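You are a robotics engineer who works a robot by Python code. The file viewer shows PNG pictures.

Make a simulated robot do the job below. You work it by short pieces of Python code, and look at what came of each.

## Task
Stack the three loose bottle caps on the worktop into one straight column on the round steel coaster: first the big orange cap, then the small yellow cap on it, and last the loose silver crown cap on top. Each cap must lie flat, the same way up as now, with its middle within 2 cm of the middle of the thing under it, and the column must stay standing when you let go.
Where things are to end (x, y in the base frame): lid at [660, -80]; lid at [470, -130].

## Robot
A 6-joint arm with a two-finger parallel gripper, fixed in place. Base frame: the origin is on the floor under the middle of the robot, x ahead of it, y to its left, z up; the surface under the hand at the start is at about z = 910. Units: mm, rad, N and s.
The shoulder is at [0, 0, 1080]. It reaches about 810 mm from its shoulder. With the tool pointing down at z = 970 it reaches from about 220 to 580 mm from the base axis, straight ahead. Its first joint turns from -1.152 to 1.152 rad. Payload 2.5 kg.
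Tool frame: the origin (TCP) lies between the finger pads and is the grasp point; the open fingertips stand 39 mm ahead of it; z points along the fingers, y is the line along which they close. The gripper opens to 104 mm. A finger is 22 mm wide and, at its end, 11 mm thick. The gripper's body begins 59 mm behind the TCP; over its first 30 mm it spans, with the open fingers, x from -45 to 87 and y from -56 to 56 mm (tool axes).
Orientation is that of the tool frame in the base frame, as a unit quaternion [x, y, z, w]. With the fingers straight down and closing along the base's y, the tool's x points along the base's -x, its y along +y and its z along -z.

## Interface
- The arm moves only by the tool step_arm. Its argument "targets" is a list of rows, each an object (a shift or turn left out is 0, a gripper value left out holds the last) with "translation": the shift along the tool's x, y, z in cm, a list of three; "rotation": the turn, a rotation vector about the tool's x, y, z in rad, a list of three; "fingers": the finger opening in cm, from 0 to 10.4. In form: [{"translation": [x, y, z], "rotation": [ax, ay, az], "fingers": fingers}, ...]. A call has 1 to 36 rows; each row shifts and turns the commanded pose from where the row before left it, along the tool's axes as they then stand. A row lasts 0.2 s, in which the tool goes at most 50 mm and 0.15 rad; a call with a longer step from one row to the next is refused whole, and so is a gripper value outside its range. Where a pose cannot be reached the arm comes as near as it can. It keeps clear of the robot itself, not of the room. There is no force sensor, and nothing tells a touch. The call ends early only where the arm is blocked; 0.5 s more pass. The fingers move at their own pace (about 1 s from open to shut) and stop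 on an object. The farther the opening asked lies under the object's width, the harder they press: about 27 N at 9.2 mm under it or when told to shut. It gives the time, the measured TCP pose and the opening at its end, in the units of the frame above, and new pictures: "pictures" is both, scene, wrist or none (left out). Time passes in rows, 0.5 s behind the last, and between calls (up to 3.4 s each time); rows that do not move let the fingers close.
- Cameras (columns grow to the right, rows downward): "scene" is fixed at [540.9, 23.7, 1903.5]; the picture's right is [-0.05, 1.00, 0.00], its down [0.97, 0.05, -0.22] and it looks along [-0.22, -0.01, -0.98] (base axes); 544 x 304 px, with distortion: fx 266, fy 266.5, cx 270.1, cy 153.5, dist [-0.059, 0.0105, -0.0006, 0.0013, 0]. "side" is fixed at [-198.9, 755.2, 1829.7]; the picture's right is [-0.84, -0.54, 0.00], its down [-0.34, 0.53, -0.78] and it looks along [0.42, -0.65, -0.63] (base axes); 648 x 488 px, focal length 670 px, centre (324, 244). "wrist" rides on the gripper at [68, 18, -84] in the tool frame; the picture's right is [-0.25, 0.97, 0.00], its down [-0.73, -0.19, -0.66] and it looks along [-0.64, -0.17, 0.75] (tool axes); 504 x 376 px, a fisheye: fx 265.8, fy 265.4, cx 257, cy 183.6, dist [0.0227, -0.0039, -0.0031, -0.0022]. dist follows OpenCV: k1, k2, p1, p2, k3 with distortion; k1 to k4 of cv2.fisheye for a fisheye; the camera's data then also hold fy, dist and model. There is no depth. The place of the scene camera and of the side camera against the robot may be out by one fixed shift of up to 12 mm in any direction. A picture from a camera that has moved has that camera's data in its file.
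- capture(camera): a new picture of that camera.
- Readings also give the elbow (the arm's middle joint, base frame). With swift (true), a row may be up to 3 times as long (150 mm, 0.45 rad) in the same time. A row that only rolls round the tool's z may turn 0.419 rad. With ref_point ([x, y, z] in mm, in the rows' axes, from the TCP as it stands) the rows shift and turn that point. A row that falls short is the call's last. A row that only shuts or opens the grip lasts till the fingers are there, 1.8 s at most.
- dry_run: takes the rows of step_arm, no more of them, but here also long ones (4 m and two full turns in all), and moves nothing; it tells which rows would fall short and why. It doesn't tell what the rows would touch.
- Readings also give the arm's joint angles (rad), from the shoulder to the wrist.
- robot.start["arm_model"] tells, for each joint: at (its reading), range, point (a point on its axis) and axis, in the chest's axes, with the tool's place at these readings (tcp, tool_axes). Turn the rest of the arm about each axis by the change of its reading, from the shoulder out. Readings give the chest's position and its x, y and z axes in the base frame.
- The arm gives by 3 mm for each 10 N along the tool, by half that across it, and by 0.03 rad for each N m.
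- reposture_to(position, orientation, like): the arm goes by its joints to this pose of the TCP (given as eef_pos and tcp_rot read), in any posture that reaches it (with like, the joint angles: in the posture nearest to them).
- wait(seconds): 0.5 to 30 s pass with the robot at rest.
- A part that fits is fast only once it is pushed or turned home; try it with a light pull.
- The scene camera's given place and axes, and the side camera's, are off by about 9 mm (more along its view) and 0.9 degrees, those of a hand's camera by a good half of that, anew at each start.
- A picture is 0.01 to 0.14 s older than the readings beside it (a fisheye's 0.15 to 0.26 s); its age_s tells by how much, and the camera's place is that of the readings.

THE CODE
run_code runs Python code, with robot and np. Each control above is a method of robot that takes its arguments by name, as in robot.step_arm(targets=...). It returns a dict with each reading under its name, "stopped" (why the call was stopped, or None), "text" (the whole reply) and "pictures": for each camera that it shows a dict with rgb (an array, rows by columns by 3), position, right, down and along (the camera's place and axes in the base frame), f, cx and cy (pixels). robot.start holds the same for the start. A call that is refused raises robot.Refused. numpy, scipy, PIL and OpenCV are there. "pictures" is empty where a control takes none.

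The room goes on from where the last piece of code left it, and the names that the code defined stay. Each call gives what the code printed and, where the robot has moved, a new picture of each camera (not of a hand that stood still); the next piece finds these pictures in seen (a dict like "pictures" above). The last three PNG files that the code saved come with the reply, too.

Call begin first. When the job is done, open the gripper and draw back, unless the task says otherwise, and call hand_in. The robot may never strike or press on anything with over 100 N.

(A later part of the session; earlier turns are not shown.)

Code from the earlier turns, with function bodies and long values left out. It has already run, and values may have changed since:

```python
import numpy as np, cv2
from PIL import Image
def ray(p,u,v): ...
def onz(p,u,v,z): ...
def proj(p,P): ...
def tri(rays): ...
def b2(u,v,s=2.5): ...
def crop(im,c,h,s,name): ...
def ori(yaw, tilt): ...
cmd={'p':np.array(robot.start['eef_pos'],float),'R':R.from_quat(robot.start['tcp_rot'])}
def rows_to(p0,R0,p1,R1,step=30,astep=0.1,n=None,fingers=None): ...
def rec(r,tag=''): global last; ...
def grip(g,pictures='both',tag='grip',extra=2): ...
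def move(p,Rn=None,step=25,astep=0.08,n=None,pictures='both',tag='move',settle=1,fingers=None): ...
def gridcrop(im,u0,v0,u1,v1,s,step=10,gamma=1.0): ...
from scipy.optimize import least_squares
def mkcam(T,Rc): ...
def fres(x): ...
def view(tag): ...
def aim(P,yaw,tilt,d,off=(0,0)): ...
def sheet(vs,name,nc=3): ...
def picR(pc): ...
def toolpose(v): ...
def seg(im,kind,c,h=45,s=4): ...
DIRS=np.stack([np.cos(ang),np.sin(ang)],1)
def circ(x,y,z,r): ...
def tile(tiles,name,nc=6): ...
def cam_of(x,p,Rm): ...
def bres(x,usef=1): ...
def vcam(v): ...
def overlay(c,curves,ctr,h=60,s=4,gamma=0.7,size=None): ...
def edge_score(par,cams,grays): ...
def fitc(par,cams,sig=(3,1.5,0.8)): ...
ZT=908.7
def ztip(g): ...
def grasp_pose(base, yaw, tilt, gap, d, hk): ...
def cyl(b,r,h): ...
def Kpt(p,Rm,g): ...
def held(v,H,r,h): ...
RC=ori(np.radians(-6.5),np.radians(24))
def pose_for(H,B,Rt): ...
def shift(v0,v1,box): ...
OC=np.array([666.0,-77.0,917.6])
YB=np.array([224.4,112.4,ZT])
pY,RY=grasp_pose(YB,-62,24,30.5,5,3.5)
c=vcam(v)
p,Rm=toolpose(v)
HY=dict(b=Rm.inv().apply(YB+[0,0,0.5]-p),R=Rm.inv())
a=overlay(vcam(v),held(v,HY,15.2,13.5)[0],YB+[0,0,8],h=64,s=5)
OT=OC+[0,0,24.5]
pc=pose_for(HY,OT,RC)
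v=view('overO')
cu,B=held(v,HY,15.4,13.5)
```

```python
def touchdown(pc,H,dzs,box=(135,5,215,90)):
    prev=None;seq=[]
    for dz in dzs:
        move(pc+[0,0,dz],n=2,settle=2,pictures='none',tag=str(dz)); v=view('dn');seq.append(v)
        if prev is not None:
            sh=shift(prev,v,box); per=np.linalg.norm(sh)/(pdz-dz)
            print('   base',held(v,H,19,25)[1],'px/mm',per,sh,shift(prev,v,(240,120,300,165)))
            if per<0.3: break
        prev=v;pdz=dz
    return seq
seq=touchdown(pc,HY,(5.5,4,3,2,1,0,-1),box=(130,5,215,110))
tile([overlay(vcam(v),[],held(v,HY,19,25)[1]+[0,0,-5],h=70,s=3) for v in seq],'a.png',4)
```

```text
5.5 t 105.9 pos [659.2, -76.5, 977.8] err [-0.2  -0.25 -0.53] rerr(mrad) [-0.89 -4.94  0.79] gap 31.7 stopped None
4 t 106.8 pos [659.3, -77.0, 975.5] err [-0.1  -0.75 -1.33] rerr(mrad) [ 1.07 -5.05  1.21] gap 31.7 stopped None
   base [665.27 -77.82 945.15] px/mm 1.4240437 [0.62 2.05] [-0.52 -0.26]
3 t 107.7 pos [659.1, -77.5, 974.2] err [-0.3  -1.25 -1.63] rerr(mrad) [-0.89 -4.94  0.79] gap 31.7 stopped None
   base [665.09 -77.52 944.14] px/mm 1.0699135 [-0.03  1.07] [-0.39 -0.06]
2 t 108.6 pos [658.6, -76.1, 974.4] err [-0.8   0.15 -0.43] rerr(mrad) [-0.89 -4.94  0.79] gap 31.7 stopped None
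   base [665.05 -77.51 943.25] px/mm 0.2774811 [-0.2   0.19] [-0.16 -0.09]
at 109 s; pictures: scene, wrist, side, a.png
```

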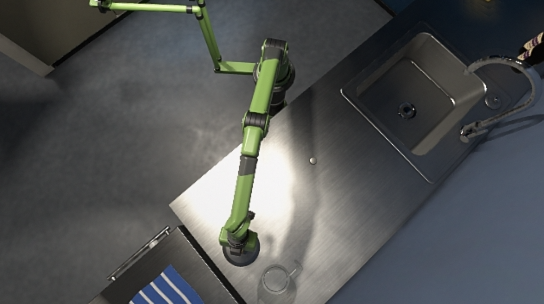

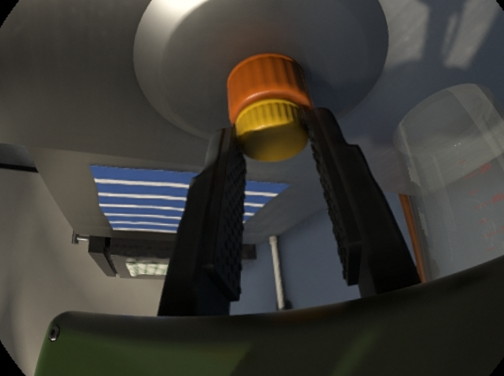

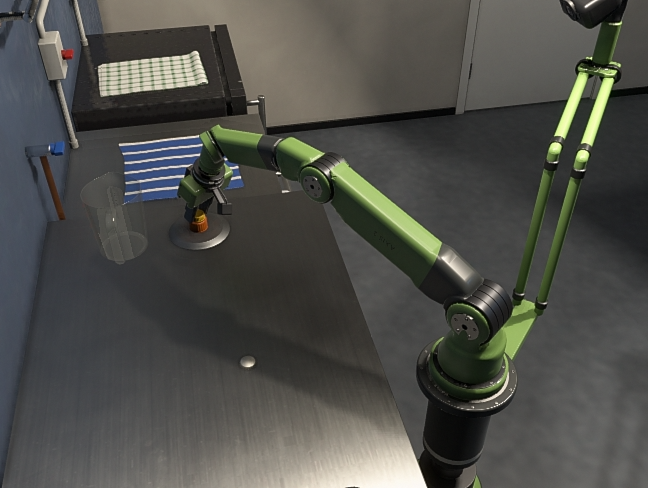

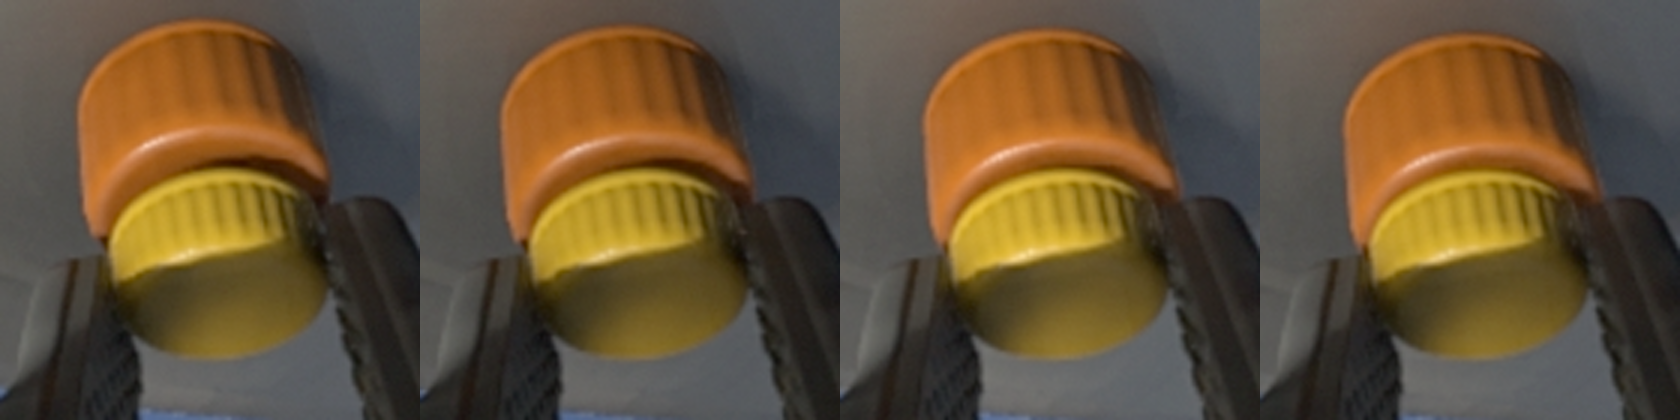

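```python
for a,b in zip(seq,seq[1:]): print(shift(a,b,(222,45,312,92)))
move(pc+[0.4,0.8,4.5],n=2,settle=1,pictures='none')
pc=pc+[0.4,0.8,0]
seq=touchdown(pc,HY,(3,2,1,0,-1),box=(222,45,312,92))
cu,B=held(seq[-1],HY,15.4,13.5)
tile([overlay(vcam(v),[],held(v,HY,19,25)[1]+[0,0,-5],h=70,s=3) for v in seq],'a.png',5)
```

```text
[1.16 2.  ]
[1.52 1.16]
[0.54 1.81]
move t 109.3 pos [658.5, -75.4, 976.5] err [-1.3   0.05 -0.83] rerr(mrad) [ 1.07 -5.05  1.21] gap 31.7 stopped None
3 t 110.2 pos [660.0, -75.3, 975.4] err [ 0.2   0.15 -0.43] rerr(mrad) [-0.89 -4.94  0.79] gap 31.7 stopped None
2 t 111.1 pos [658.8, -76.4, 973.2] err [-1.   -0.95 -1.63] rerr(mrad) [-0.89 -4.94  0.79] gap 31.7 stopped None
   base [665.26 -76.94 942.43] px/mm 1.4255661 [0.03 1.43] [0.04 0.05]
1 t 112.0 pos [660.5, -74.9, 972.7] err [ 0.7   0.55 -1.13] rerr(mrad) [-0.89 -4.94  0.79] gap 31.7 stopped None
   base [666.31 -76.02 941.88] px/mm 1.0277939 [0.38 0.96] [-0.59 -0.16]
0 t 112.9 pos [660.4, -74.8, 972.7] err [ 0.6   0.65 -0.13] rerr(mrad) [-1.   -6.89  0.82] gap 31.7 stopped None
   base [666.33 -75.94 941.91] px/mm 0.039089084 [ 0.01 -0.04] [-0.55 -0.2 ]
at 113 s; pictures: scene, wrist, side
```

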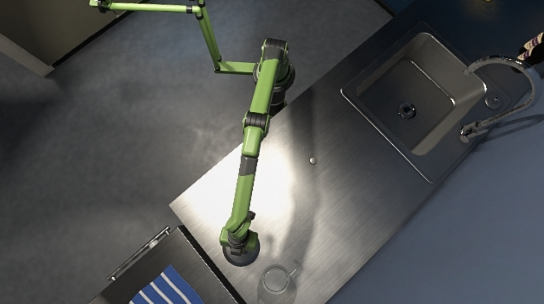

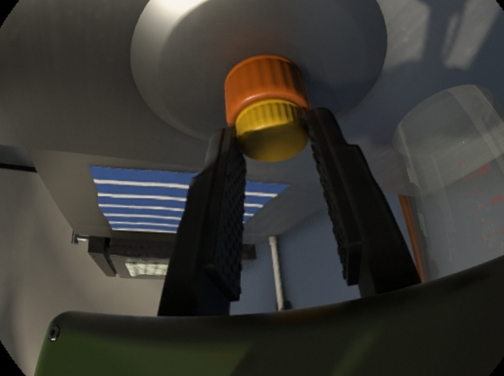

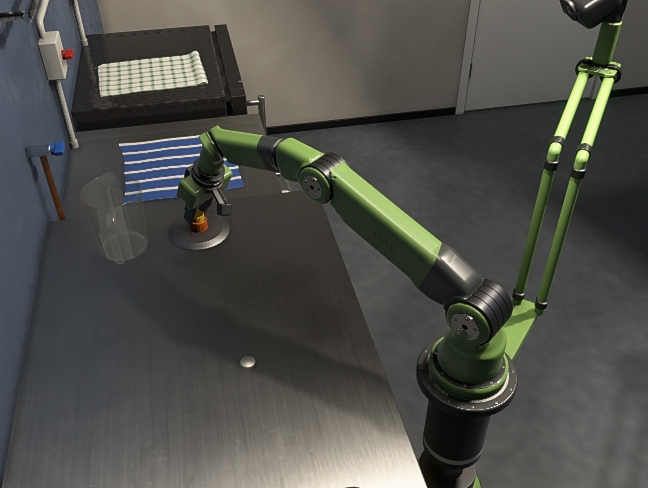

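```python
move(pc+[0,0,1.1],n=1,settle=0,pictures='none')
grip(35,pictures='none',extra=0);grip(39,pictures='none',extra=0);v1=view('relY')
move(cmd['p']+[0,0,6],step=3,pictures='none',settle=0)
grip(46,pictures='none',extra=0)
move(cmd['p']+[-4,0,26],step=10,settle=2);v2=view('aboveY')
YC=np.array([666.2,-76.3,942.])
tile([overlay(vcam(v),cyl(OC,19.3,24.4)+cyl(YC,15.4,13),YC,h=80,s=4) for v in (v1,v2)],'a.png',2)
```

```text
move t 113.3 pos [660.4, -74.8, 972.7] err [ 0.6   0.65 -1.23] rerr(mrad) [-0.89 -4.94  0.79] gap 31.7 stopped None
grip t 114.1 pos [660.2, -74.8, 972.4] err [ 0.4   0.65 -1.53] rerr(mrad) [-0.78 -2.98  0.77] gap 34.9 stopped None
grip t 114.7 pos [660.3, -74.8, 972.6] err [ 0.5   0.65 -1.33] rerr(mrad) [-0.78 -2.98  0.77] gap 38.8 stopped None
move t 115.4 pos [658.5, -75.2, 978.4] err [-1.3   0.25 -1.53] rerr(mrad) [-0.78 -2.98  0.77] gap 38.8 stopped None
grip t 116.2 pos [658.4, -75.2, 978.2] err [-1.4   0.25 -1.73] rerr(mrad) [-0.78 -2.98  0.77] gap 45.7 stopped None
move t 117.4 pos [657.2, -75.8, 1005.3] err [ 1.4  -0.35 -0.63] rerr(mrad) [-0.78 -2.98  0.77] gap 45.7 stopped None
at 117 s; pictures: scene, wrist, side, a.png
```

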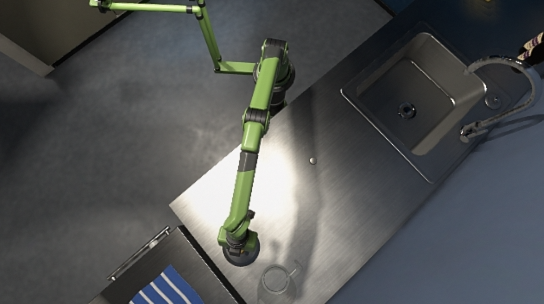

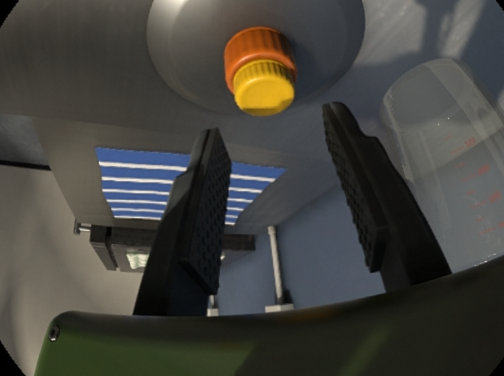

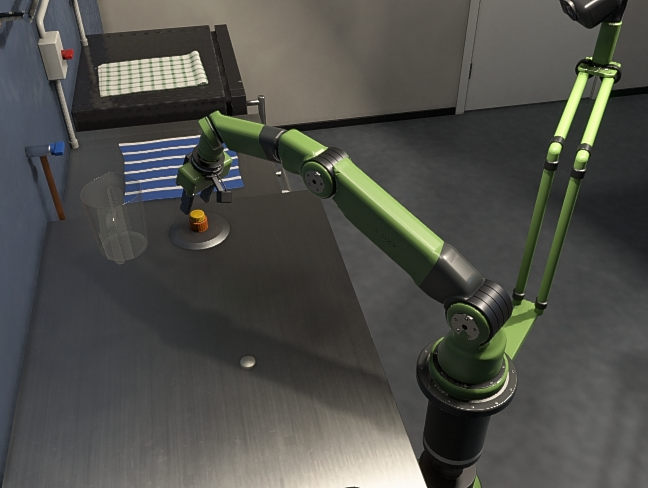

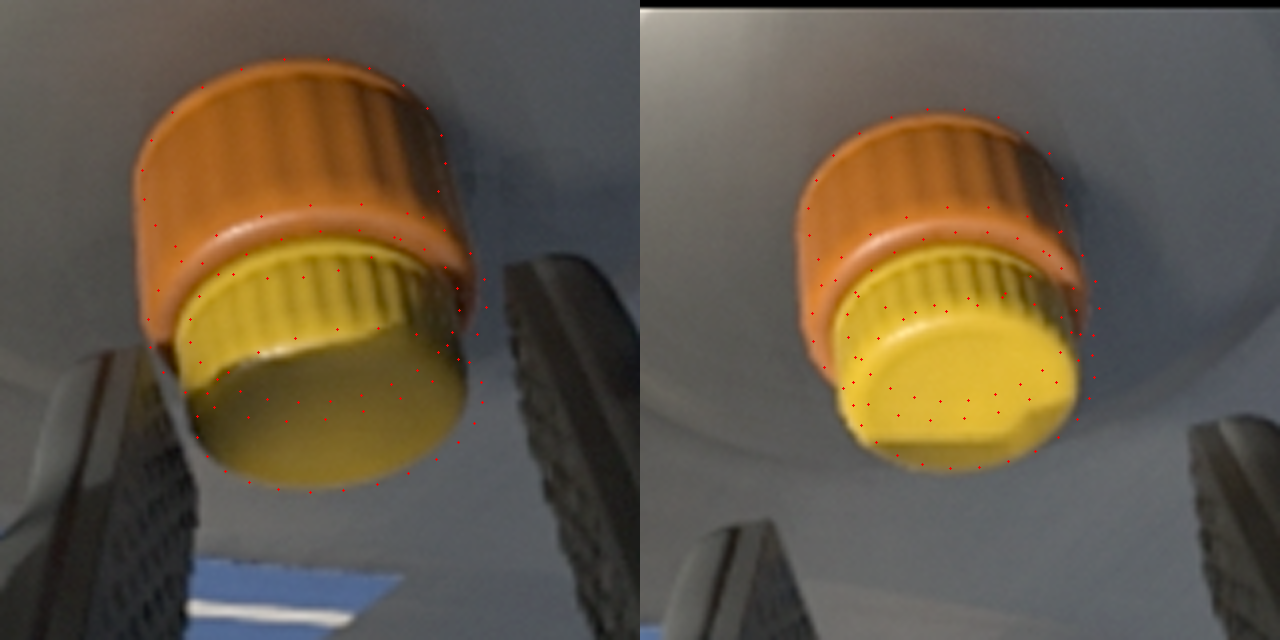

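```python
YC=np.array([666.5,-77.3,942.]);OC=np.array([666.2,-77.5,917.6])
SB=np.array([339.2,169.4,ZT])
pS,RS=grasp_pose(SB,26,23,29,3,0.7)
move([600,-70,1040],pictures='none',settle=0)
move(pS+[0,0,90],RS,pictures='none',fingers=3.8)
move(pS+[0,0,30],RS,step=15,settle=2,pictures='none'); v1=view('preS')
move(pS+[0,0,13],RS,step=8,settle=2); v2=view('preS2')
def crown(b): return [circ(b[0],b[1],b[2],15)[::3],circ(b[0],b[1],b[2]+5.5,13)[::3]]
tile([overlay(vcam(v),crown(SB),SB,h=60,s=6) for v in (v1,v2)],'a.png',2)
```

```text
move t 118.5 pos [600.6, -69.7, 1038.8] err [ 0.6  0.3 -1.2] rerr(mrad) [-0.78 -2.98  0.77] gap 45.7 stopped None
move t 122.0 pos [334.8, 166.8, 1024.3] err [-1.43 -1.15 -2.7 ] rerr(mrad) [-4.52 -4.47 -2.18] gap 37.5 stopped None
move t 123.2 pos [336.2, 166.0, 964.7] err [-0.03 -1.95 -2.3 ] rerr(mrad) [-4.13 -2.78  4.47] gap 37.5 stopped None
move t 124.3 pos [336.4, 165.9, 948.7] err [ 0.17 -2.05 -1.3 ] rerr(mrad) [-2.22 -2.34  4.86] gap 37.5 stopped None
at 124 s; pictures: scene, wrist, side, a.png
```

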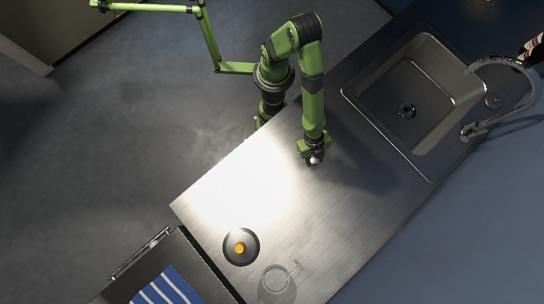

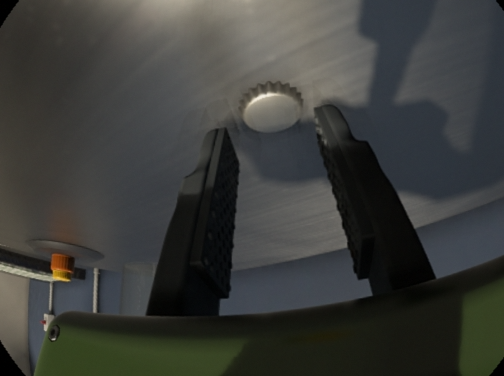

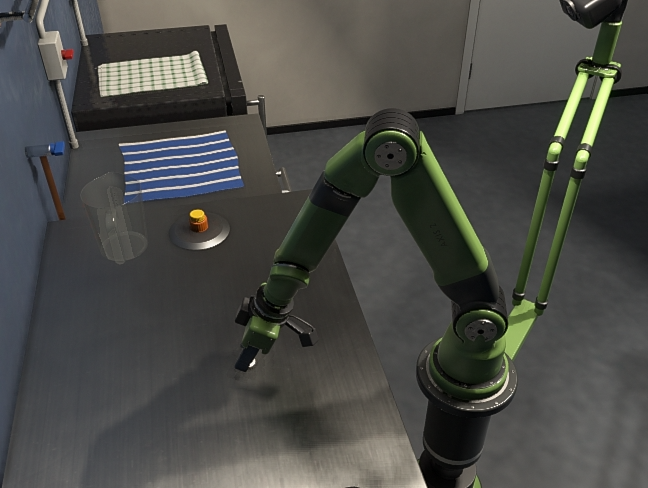

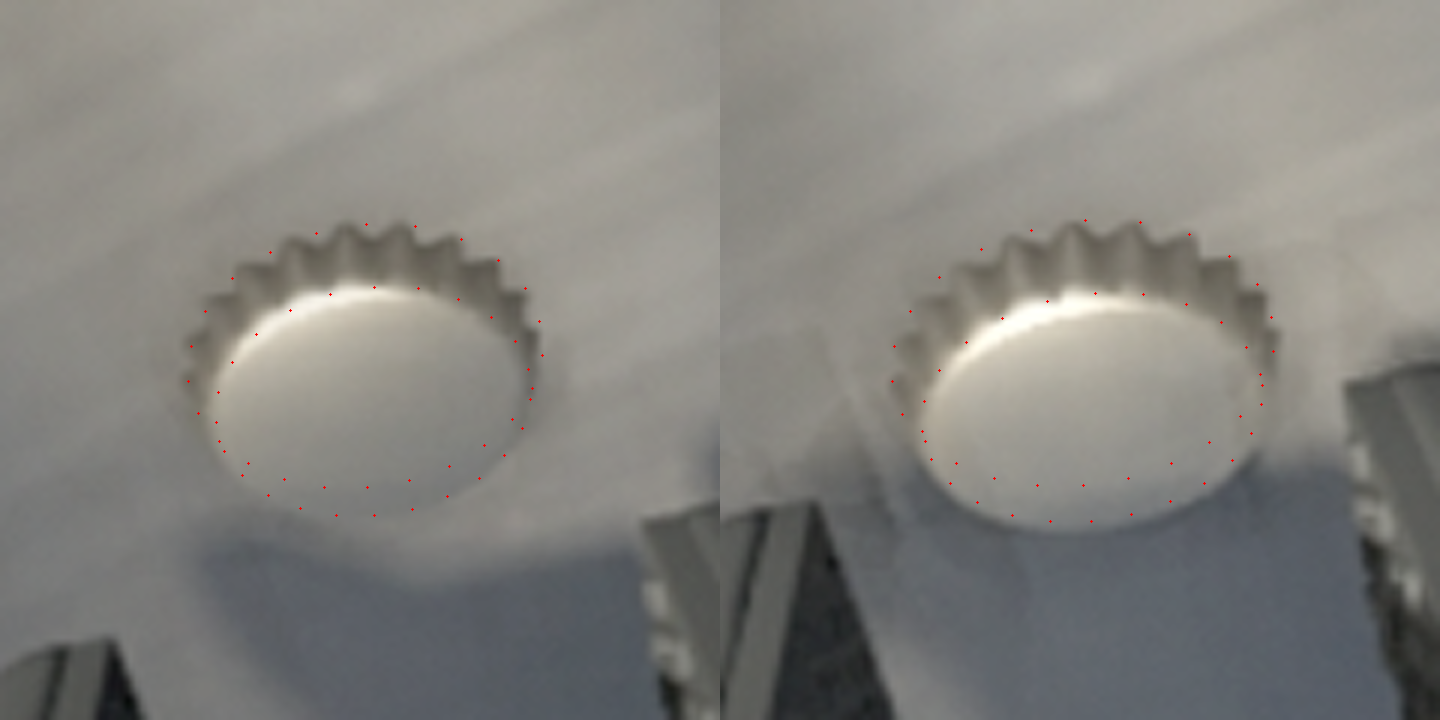

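```python
SB=np.array([339.4,169.7,ZT]);pS,RS=grasp_pose(SB,26,23,29,3,0.7)
ps=pS+[0,1.3,0];prev=None;seq=[]
for dz in (7,5.5,4.5,3.5,2.5,1.5,0.5):
    move(ps+[0,0,dz],n=2,settle=2,pictures='none',tag=str(dz)); v=view('dnS');seq.append(v)
    p,Rm=toolpose(v);print('    K',Kpt(p,Rm,37.5),'cap in tool',Rm.inv().apply(SB-p))
    if prev is not None:
        sh=shift(prev,v,(238,80,306,150));per=sh[1]/(pdz-dz);print('    ',sh,per)
        if per<0.4: break
    prev=v;pdz=dz
tile([overlay(vcam(v),crown(SB),SB,h=70,s=4) for v in seq[-3:]],'a.png',3)
```

```text
7 t 125.2 pos [336.2, 168.2, 943.3] err [-0.23 -1.35 -0.7 ] rerr(mrad) [-1.78 -4.24  4.77] gap 37.5 stopped None
    K [337.19 168.35 914.26] cap in tool [10.31  0.25 33.11]
5.5 t 126.1 pos [335.7, 168.5, 942.5] err [-0.73 -1.05 -0.  ] rerr(mrad) [ 0.13 -3.8   5.16] gap 37.5 stopped None
    K [336.59 168.34 913.54] cap in tool [ 9.53 -0.03 32.66]
     [0.23 1.7 ] 1.1318731
4.5 t 127.0 pos [336.5, 167.1, 941.1] err [ 0.07 -2.45 -0.4 ] rerr(mrad) [ 0.13 -3.8   5.16] gap 37.5 stopped None
    K [336.91 168.23 911.86] cap in tool [ 9.09  0.21 31.02]
     [0.29 2.  ] 1.999496
3.5 t 127.9 pos [337.1, 167.2, 939.6] err [ 0.67 -2.35 -0.9 ] rerr(mrad) [ 0.13 -3.8   5.16] gap 37.5 stopped None
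    K [337.28 167.68 911.33] cap in tool [ 8.96  0.87 30.5 ]
     [0.26 1.67] 1.6697596
2.5 t 128.8 pos [337.1, 167.2, 939.6] err [ 0.67 -2.35  0.1 ] rerr(mrad) [ 0.13 -3.8   5.16] gap 37.5 stopped None
    K [337.29 167.69 911.29] cap in tool [ 8.96  0.87 30.46]
     [0.13 0.12] 0.1202901
at 129 s; pictures: scene, wrist, side, a.png
```

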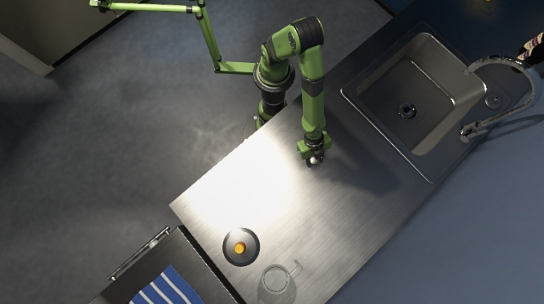

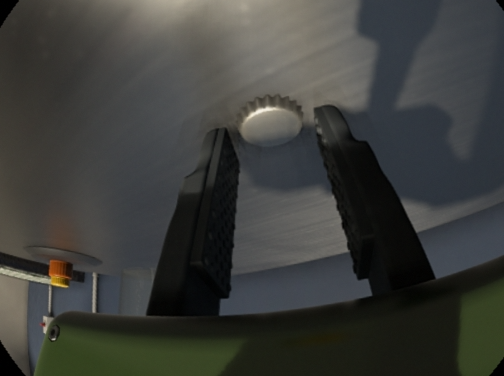

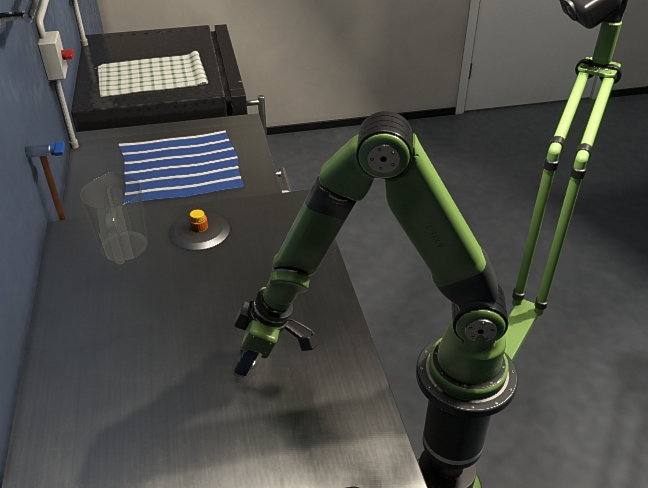

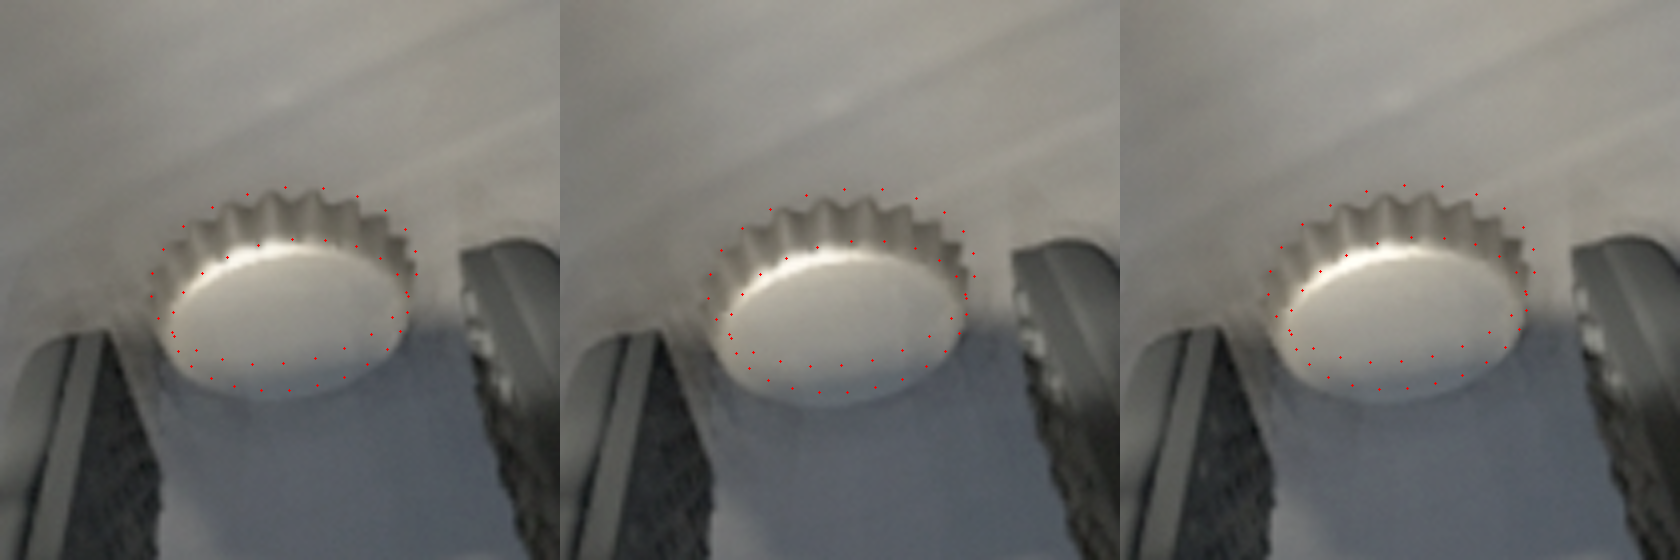

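```python
move(ps+[0,0,1.7],n=2,settle=2,pictures='none'); v=view('dnS')
sh=shift(seq[-1],v,(238,80,306,150));print(sh)
if sh[1]<0.4:
    move(ps+[0,0,2.2],n=1,settle=0,pictures='none')
    grip(33,pictures='none',extra=0);va=view('g33')
    grip(22,pictures='both');vg=view('gripS')
    tile([overlay(vcam(w),crown(SB),SB,h=70,s=4) for w in (v,va,vg)],'a.png',3)
```

```text
move t 129.7 pos [337.1, 167.2, 939.6] err [ 0.67 -2.35  0.9 ] rerr(mrad) [ 0.13 -3.8   5.16] gap 37.5 stopped None
[0.03 0.03]
move t 130.0 pos [337.1, 167.2, 939.6] err [ 0.67 -2.35  0.4 ] rerr(mrad) [ 0.13 -3.8   5.16] gap 37.5 stopped None
grip t 130.6 pos [337.3, 167.6, 938.4] err [ 0.87 -1.95 -0.8 ] rerr(mrad) [ 0.13 -3.8   5.16] gap 32.0 stopped None
grip t 131.6 pos [337.5, 167.4, 937.9] err [ 1.07 -2.15 -1.3 ] rerr(mrad) [-0.7  -1.98  7.16] gap 29.1 stopped None
at 132 s; pictures: scene, wrist, side, a.png
```

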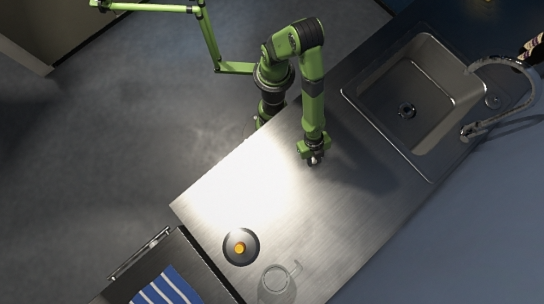

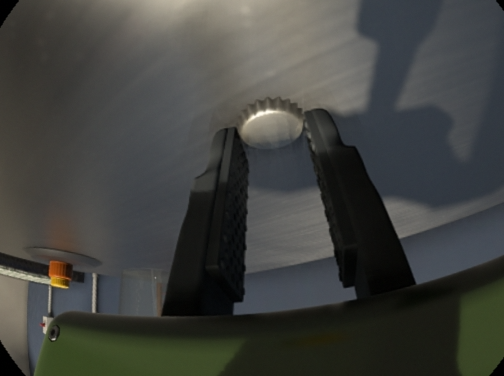

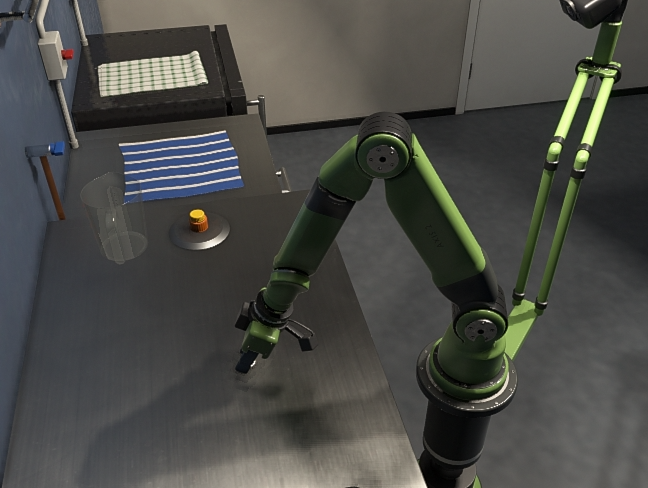

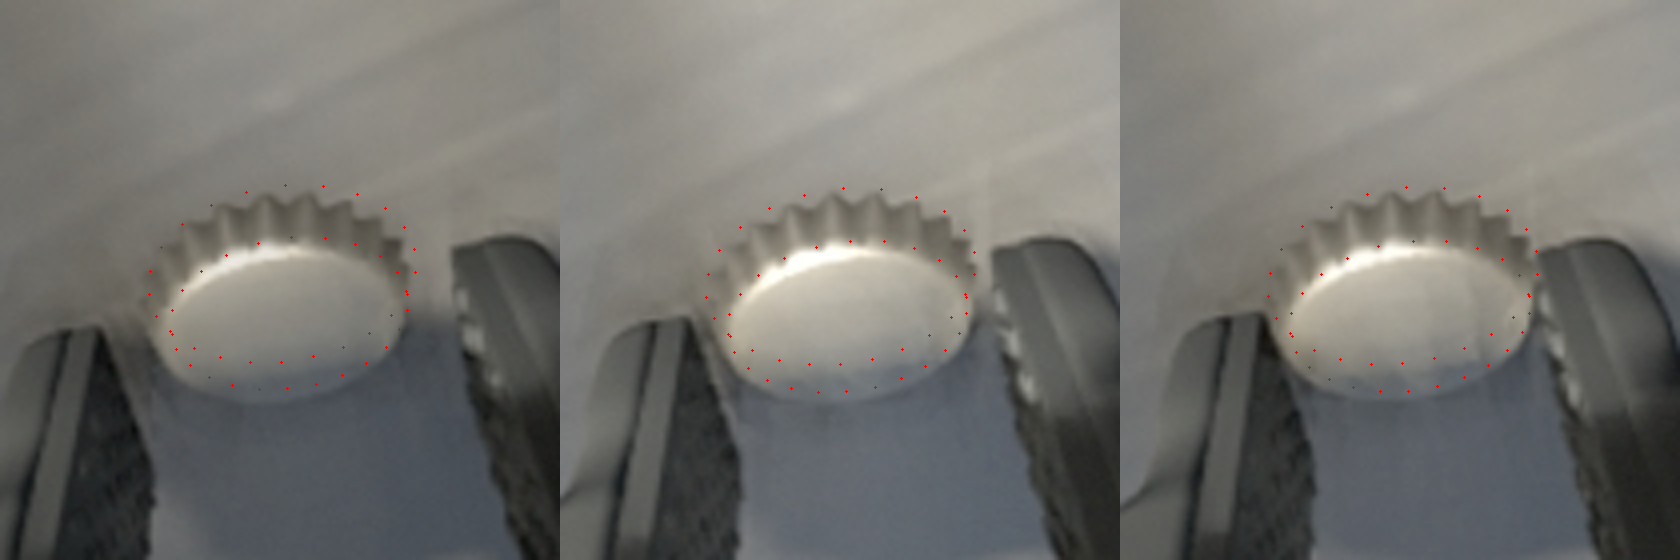

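```python
p,Rm=toolpose(vg); HS=dict(b=Rm.inv().apply(SB+[0,0,0.9]-p),R=Rm.inv());HS['b'][1]=0;print(HS['b'])
move(cmd['p']+[0,0,8],step=2.5,settle=1,pictures='none'); v1=view('liftS')
move(cmd['p']+[0,0,25],step=8,settle=2); v2=view('liftS')
def heldS(v):
    p,Rm=toolpose(v); B=p+Rm.apply(HS['b']); Rr=Rm*HS['R']
    return [B+Rr.apply(circ(0,0,0,15)[::3]),B+Rr.apply(circ(0,0,5.5,13)[::3])],B
tile([overlay(vcam(w),*heldS(w),h=56,s=5) for w in (vg,v1,v2)],'a.png',3)
```

```text
[ 7.91  0.   27.67]
move t 132.8 pos [337.1, 168.3, 945.4] err [ 0.67 -1.25 -1.8 ] rerr(mrad) [-0.31 -1.89  5.25] gap 29.1 stopped None
move t 134.1 pos [336.1, 168.4, 971.3] err [-0.33 -1.15 -0.9 ] rerr(mrad) [-0.7  -1.98  7.16] gap 29.1 stopped None
at 134 s; pictures: scene, wrist, side, a.png
```

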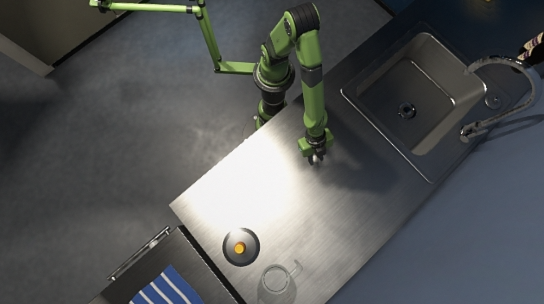

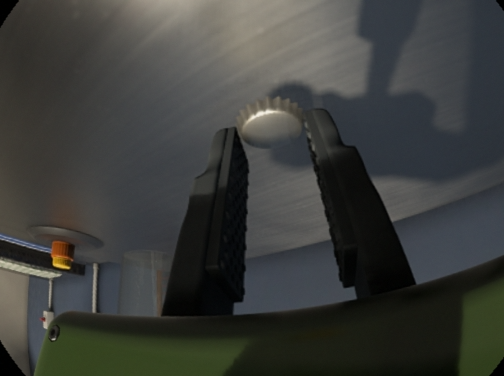

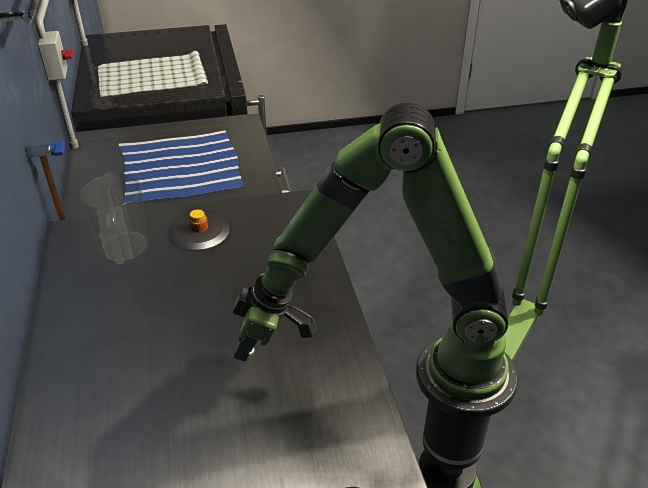

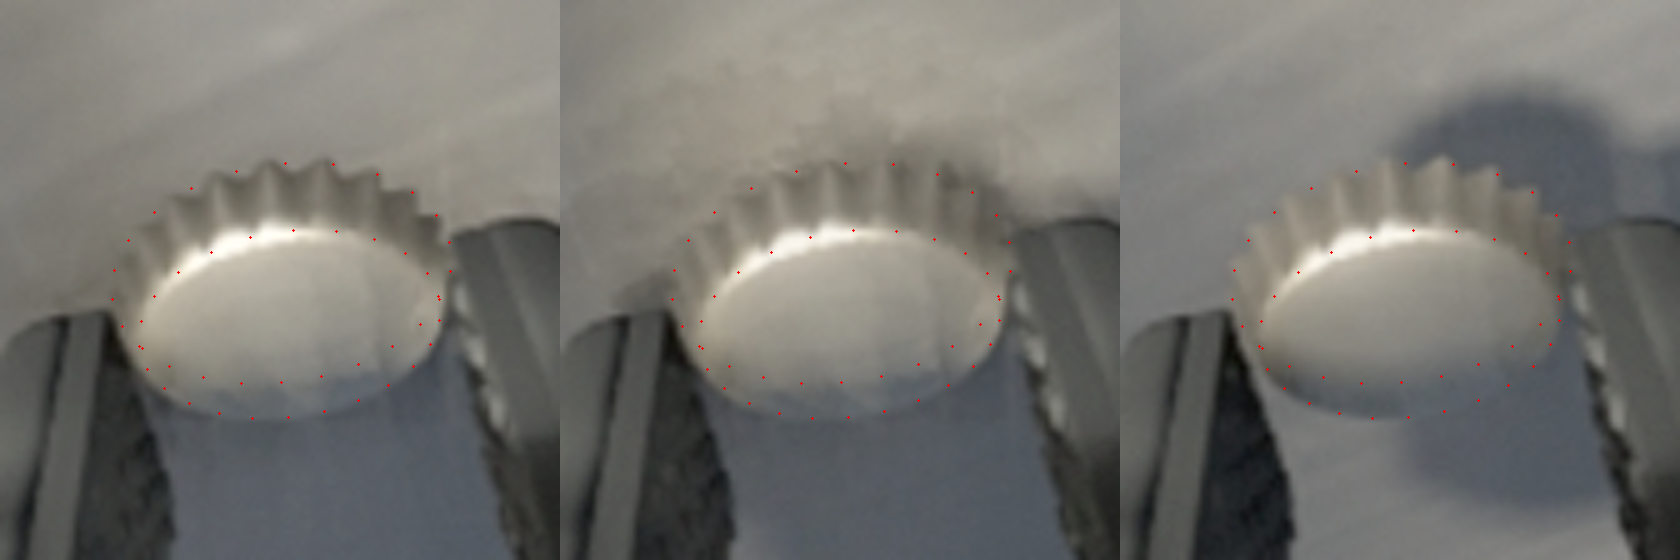

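```python
RC2=ori(np.radians(-6.5),np.radians(23))
YT=YC+[0,0,13.]
pc=pose_for(HS,YT,RC2)
move(cmd['p']+[10,0,35],step=12,settle=0,pictures='none')
move(pc+[-70,8,28],RC2,step=15,astep=0.05,pictures='none');v0=view('carryS')
print(shift(v2,v0,(248,108,298,140)))
assert last['finger_gap']>27
move(pc+[0,0,25],step=12,pictures='none')
move(pc+[0,0,10],step=6,settle=2);v=view('overY')
cu,B=heldS(v);print(B,last['joint angles'])
Image.fromarray(overlay(vcam(v),cu+cyl(OC,19.3,24.4)+cyl(YC,15.4,13),B+[0,0,-15],h=80,s=6)).save('a.png')
```

```text
move t 135.3 pos [345.4, 168.3, 1005.4] err [-1.03 -1.25 -1.8 ] rerr(mrad) [ 0.83 -1.63  9.45] gap 29.1 stopped None
move t 140.5 pos [593.8, -68.3, 1011.5] err [ 0.81  0.6  -0.06] rerr(mrad) [-5.25 -1.71  8.22] gap 29.1 stopped None
[ 0.68 -0.29]
move t 142.1 pos [663.8, -75.2, 1009.6] err [0.81 1.7  1.04] rerr(mrad) [-5.25 -1.71  8.22] gap 29.1 stopped None
move t 143.2 pos [664.7, -76.1, 992.1] err [ 1.71  0.8  -1.46] rerr(mrad) [-5.25 -1.71  8.22] gap 29.1 stopped None
[667.61 -75.97 963.75] [0.113, 1.173, 0.0, 0.492, -0.351, 1.262, -0.361]
at 143 s; pictures: scene, wrist, side, a.png
```

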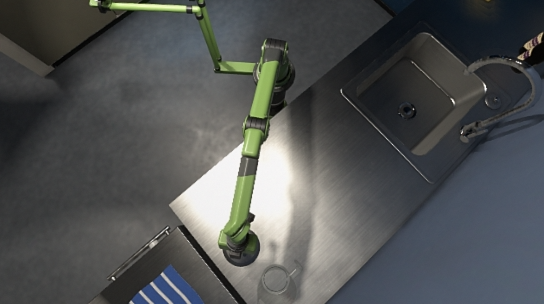

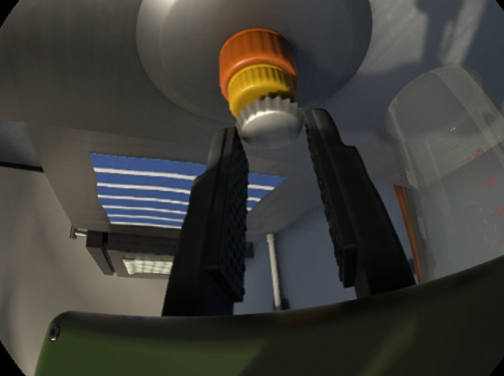

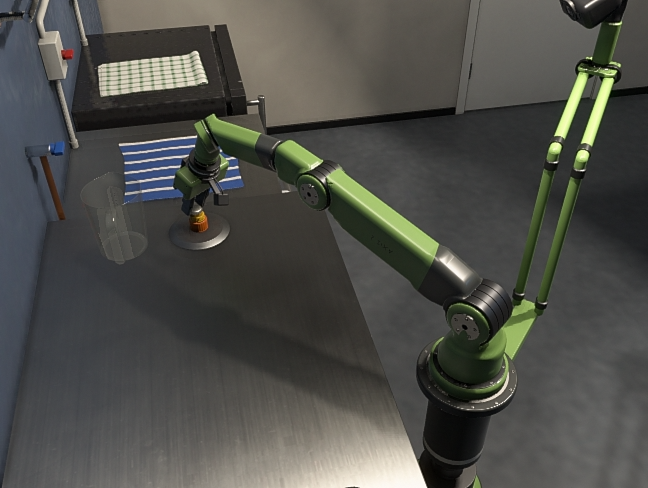

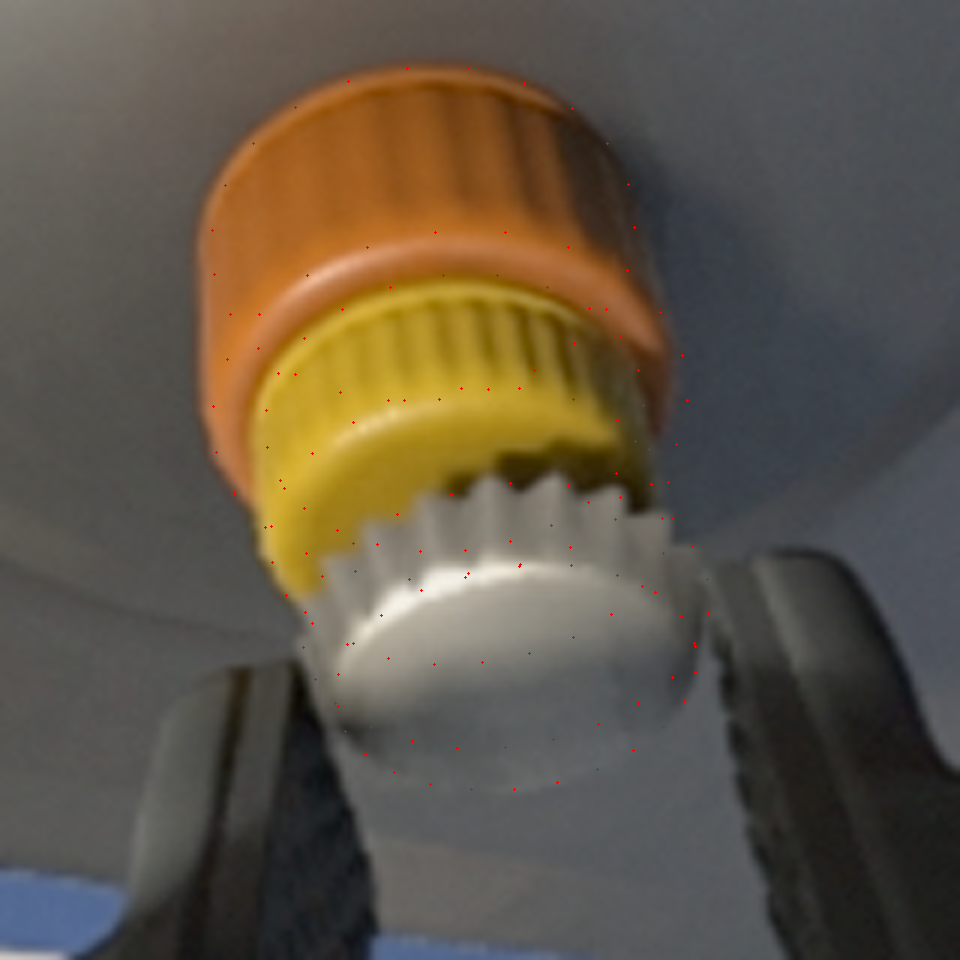

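```python
pc=pc+[-0.8,-1.8,0]
move(pc+[0,0,5],n=3,settle=2);v=view('overY')
def fit_stack(v):
    # x,y of the yellow cap from its outline in this view (near half only)
    c=vcam(v);im=cv2.resize(c['rgb'][20:160,200:330],None,fx=4,fy=4,interpolation=cv2.INTER_CUBIC).astype(float)
    r,g,b=im[...,0],im[...,1],im[...,2]
    m=((g-b)/(r+8)>0.42)&(g/(r+1)>0.68)
    n,lab,st,ce=cv2.connectedComponentsWithStats(m.astype(np.uint8));k=1+np.argmax(st[1:,4])
    pts=(np.argwhere(lab==k)[:,::-1]+.5)/4-.5+[200,20]
    sup=(pts@DIRS.T).max(0);ks=[8,9,10,11,12,13]
    def f(a):
        q=proj(c,np.vstack([circ(a[0],a[1],942,15.4),circ(a[0],a[1],954,15.4)]))
        return ((q@DIRS.T).max(0)-sup)[ks]
    s=least_squares(f,YC[:2]);return s.x,s.fun
cu,B=heldS(v);yf=fit_stack(v);print(B,yf)
Image.fromarray(overlay(vcam(v),cu+cyl([*yf[0],942],15.4,13),B+[0,0,-8],h=64,s=7)).save('a.png')
```

```text
move t 144.3 pos [663.4, -78.4, 988.1] err [ 1.21  0.3  -0.46] rerr(mrad) [-5.25 -1.71  8.22] gap 29.1 stopped None
[666.51 -78.48 959.66] (array([667.35, -78.99]), array([-0.06, -0.16,  0.17,  0.11, -0.03, -0.13]))
at 144 s; pictures: scene, wrist, side, a.png
```

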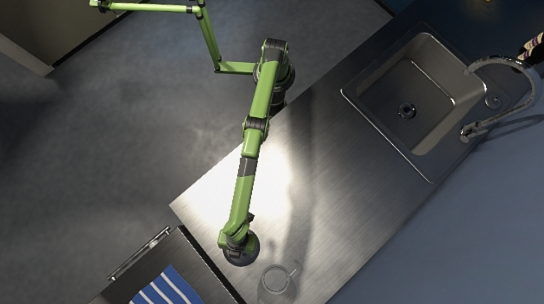

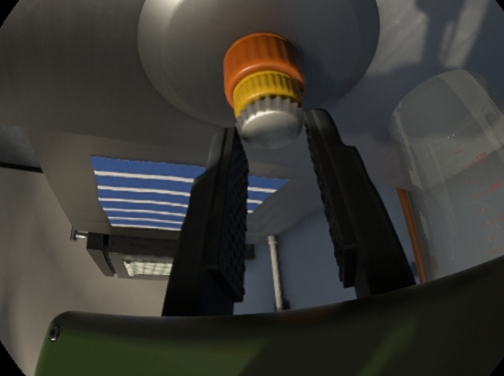

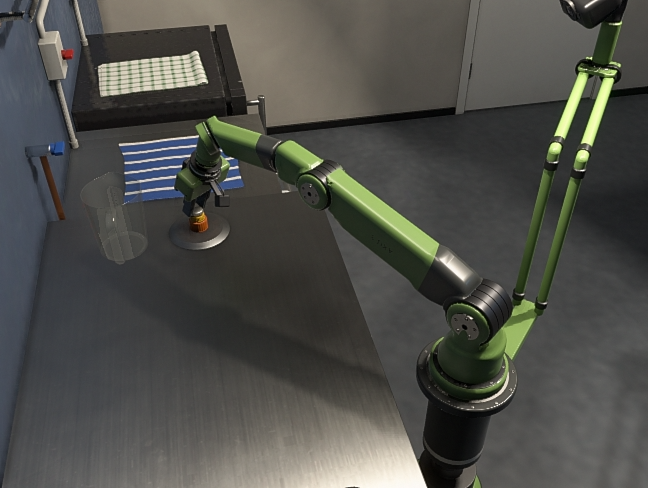

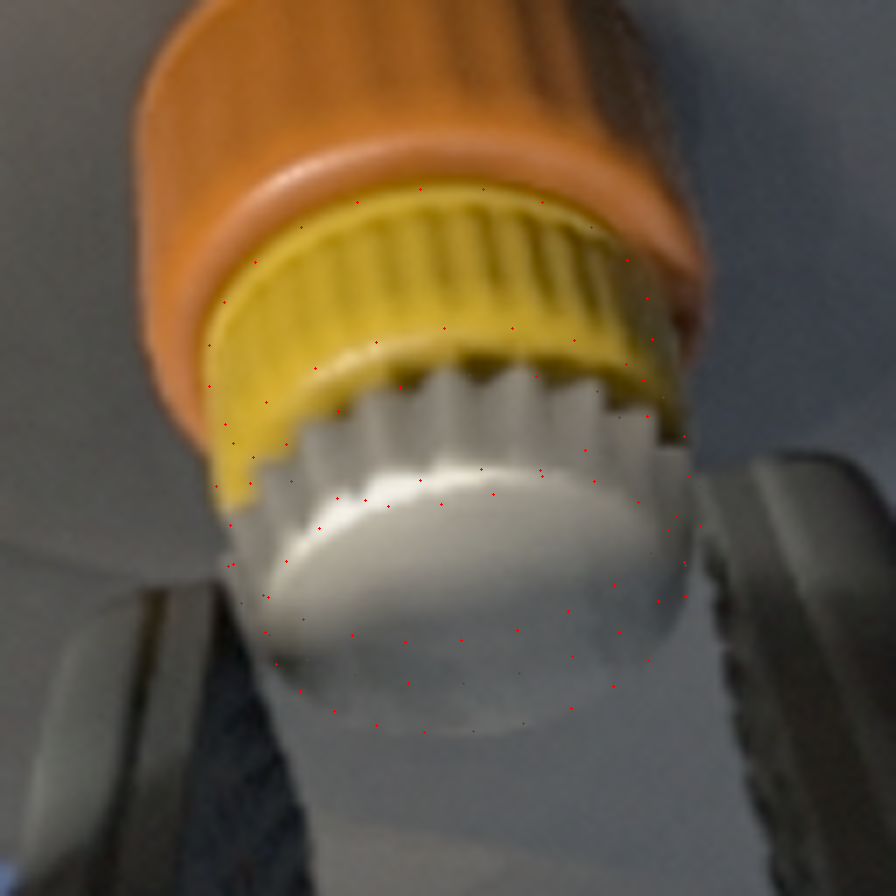

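```python
pc=pc+[0.6,-0.2,0]
prev=None;seq=[]
for dz in (3.5,2.5,1.7,0.9,0.1,-0.7):
    move(pc+[0,0,dz],n=2,settle=2,pictures='none',tag=str(dz)); v=view('dn');seq.append(v)
    print('    ',heldS(v)[1],fit_stack(v)[0])
    if prev is not None:
        sh=shift(prev,v,(218,28,308,92));per=np.linalg.norm(sh)/(pdz-dz);print('    ',sh,per,shift(prev,v,(248,108,298,140)))
        if per<0.3: break
    prev=v;pdz=dz
tile([overlay(vcam(w),[],heldS(w)[1]+[0,0,-8],h=64,s=4) for w in seq],'a.png',3)
```

```text
3.5 t 145.2 pos [664.5, -76.9, 985.6] err [ 1.71  2.   -1.46] rerr(mrad) [-5.25 -1.71  8.22] gap 29.1 stopped None
     [667.4  -76.82 957.  ] [667.26 -77.26]
2.5 t 146.1 pos [664.2, -77.8, 986.0] err [ 1.41  1.1  -0.06] rerr(mrad) [-5.25 -1.71  8.22] gap 29.1 stopped None
     [667.65 -77.78 957.23] [668.51 -78.54]
     [0.32 1.48] 1.518397 [0.35 0.08]
1.7 t 147.0 pos [663.8, -76.7, 984.5] err [ 1.01  2.2  -0.76] rerr(mrad) [-5.25 -1.71  8.22] gap 29.1 stopped None
     [666.73 -77.7  956.83] [667.45 -78.41]
     [0.44 0.61] 0.9465144 [0.26 0.01]
0.9 t 147.9 pos [663.7, -76.7, 984.5] err [0.91 2.2  0.04] rerr(mrad) [-5.25 -1.71  8.22] gap 29.1 stopped None
     [666.67 -77.64 956.83] [667.61 -78.44]
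     [0.21 0.89] 1.1444594 [0.   0.01]
0.1 t 148.8 pos [663.7, -76.8, 984.5] err [0.91 2.1  0.84] rerr(mrad) [-3.4  -3.78  8.64] gap 29.1 stopped None
     [666.72 -77.71 956.84] [667.69 -78.49]
     [ 0.02 -0.06] 0.07917497 [ 0.24 -0.01]
at 149 s; pictures: scene, wrist, side, a.png
```

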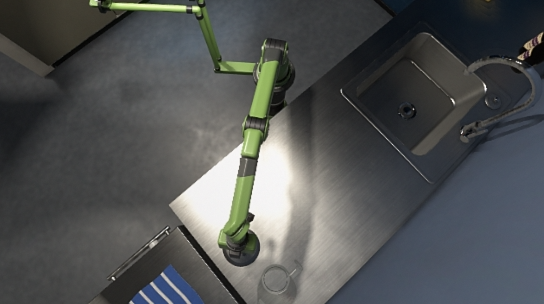

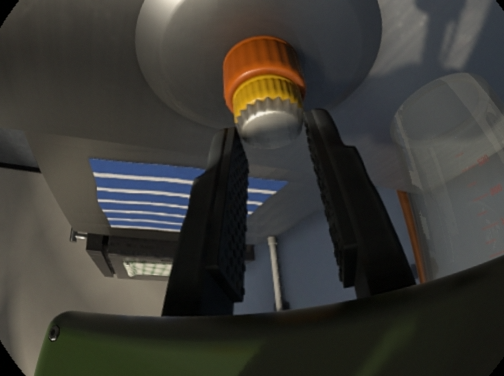

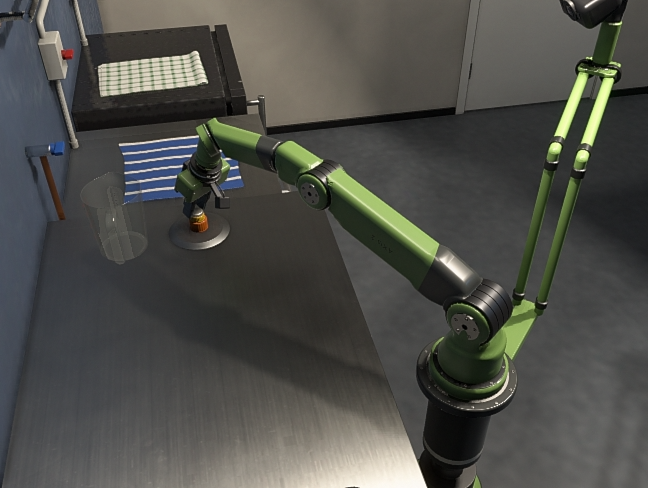

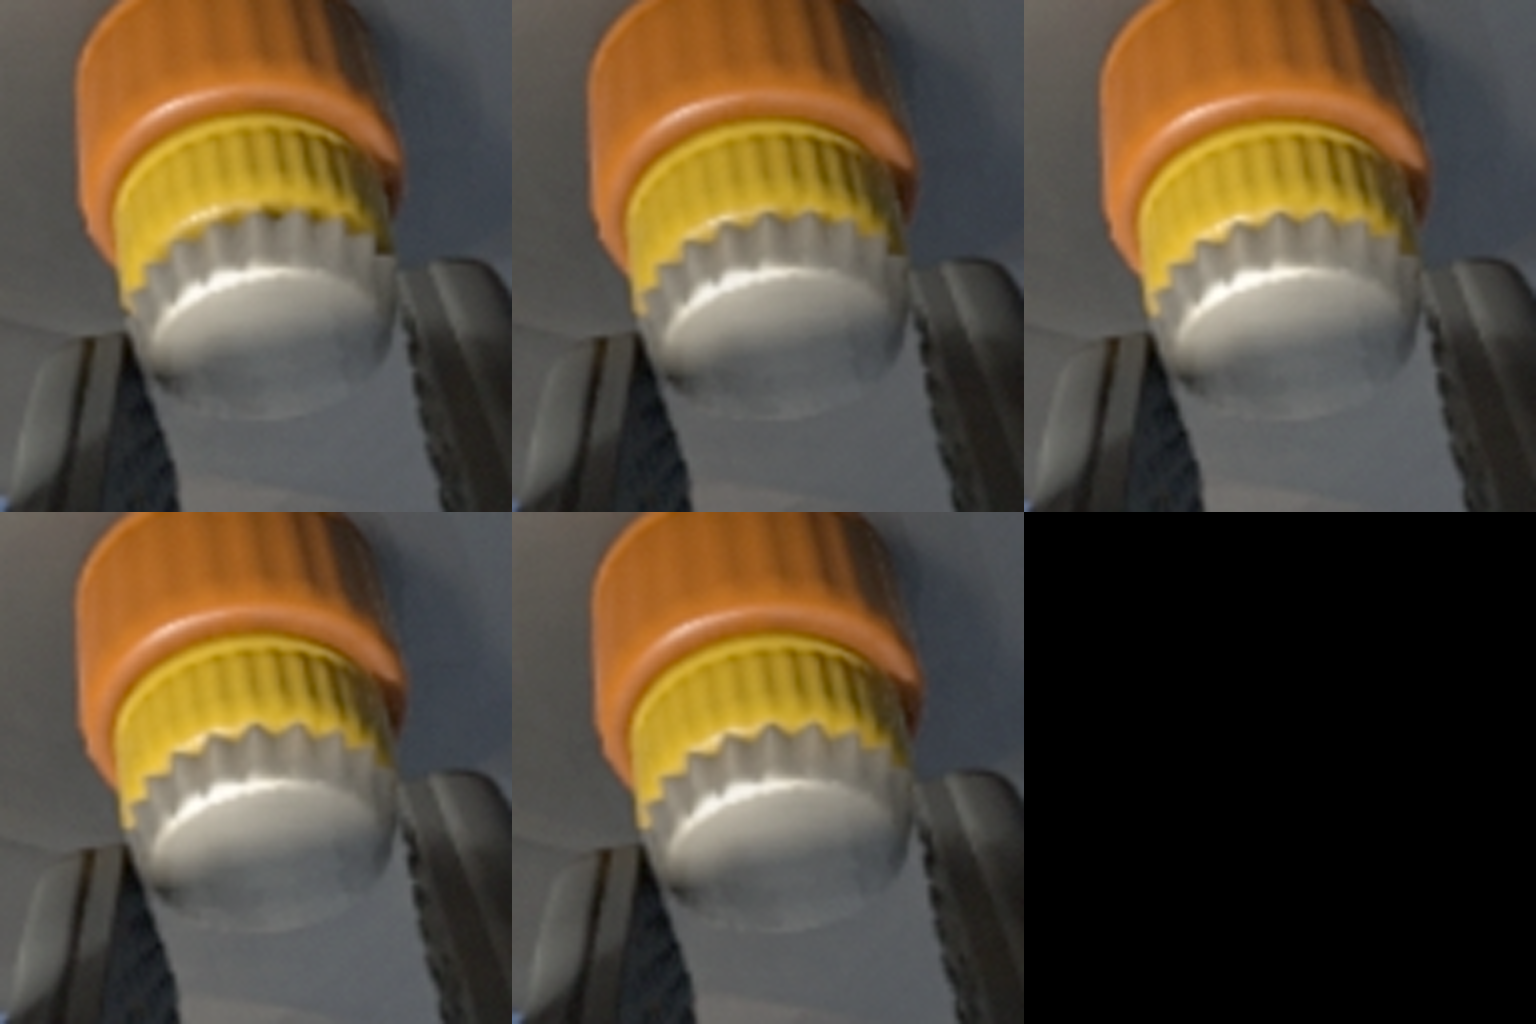

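```python
move(pc+[0,0,1.3],n=1,settle=1,pictures='none');v0=view('preRel')
grip(33,pictures='none',extra=0);v1=view('relS')
grip(42,pictures='both',extra=0);v2=view('relS')
tile([overlay(vcam(w),[],heldS(w)[1]+[0,0,-12],h=70,s=4) for w in (v0,v1,v2)],'a.png',3)
```

```text
move t 149.3 pos [663.7, -76.7, 984.5] err [ 0.91  2.2  -0.36] rerr(mrad) [-3.4  -3.78  8.64] gap 29.1 stopped None
grip t 150.4 pos [663.8, -77.2, 984.9] err [1.01 1.7  0.04] rerr(mrad) [2.71 0.2  9.9 ] gap 33.4 stopped None
grip t 151.1 pos [663.2, -78.5, 983.4] err [ 0.41  0.4  -1.46] rerr(mrad) [3.51 0.15 5.98] gap 41.9 stopped None
at 151 s; pictures: scene, wrist, side, a.png
```

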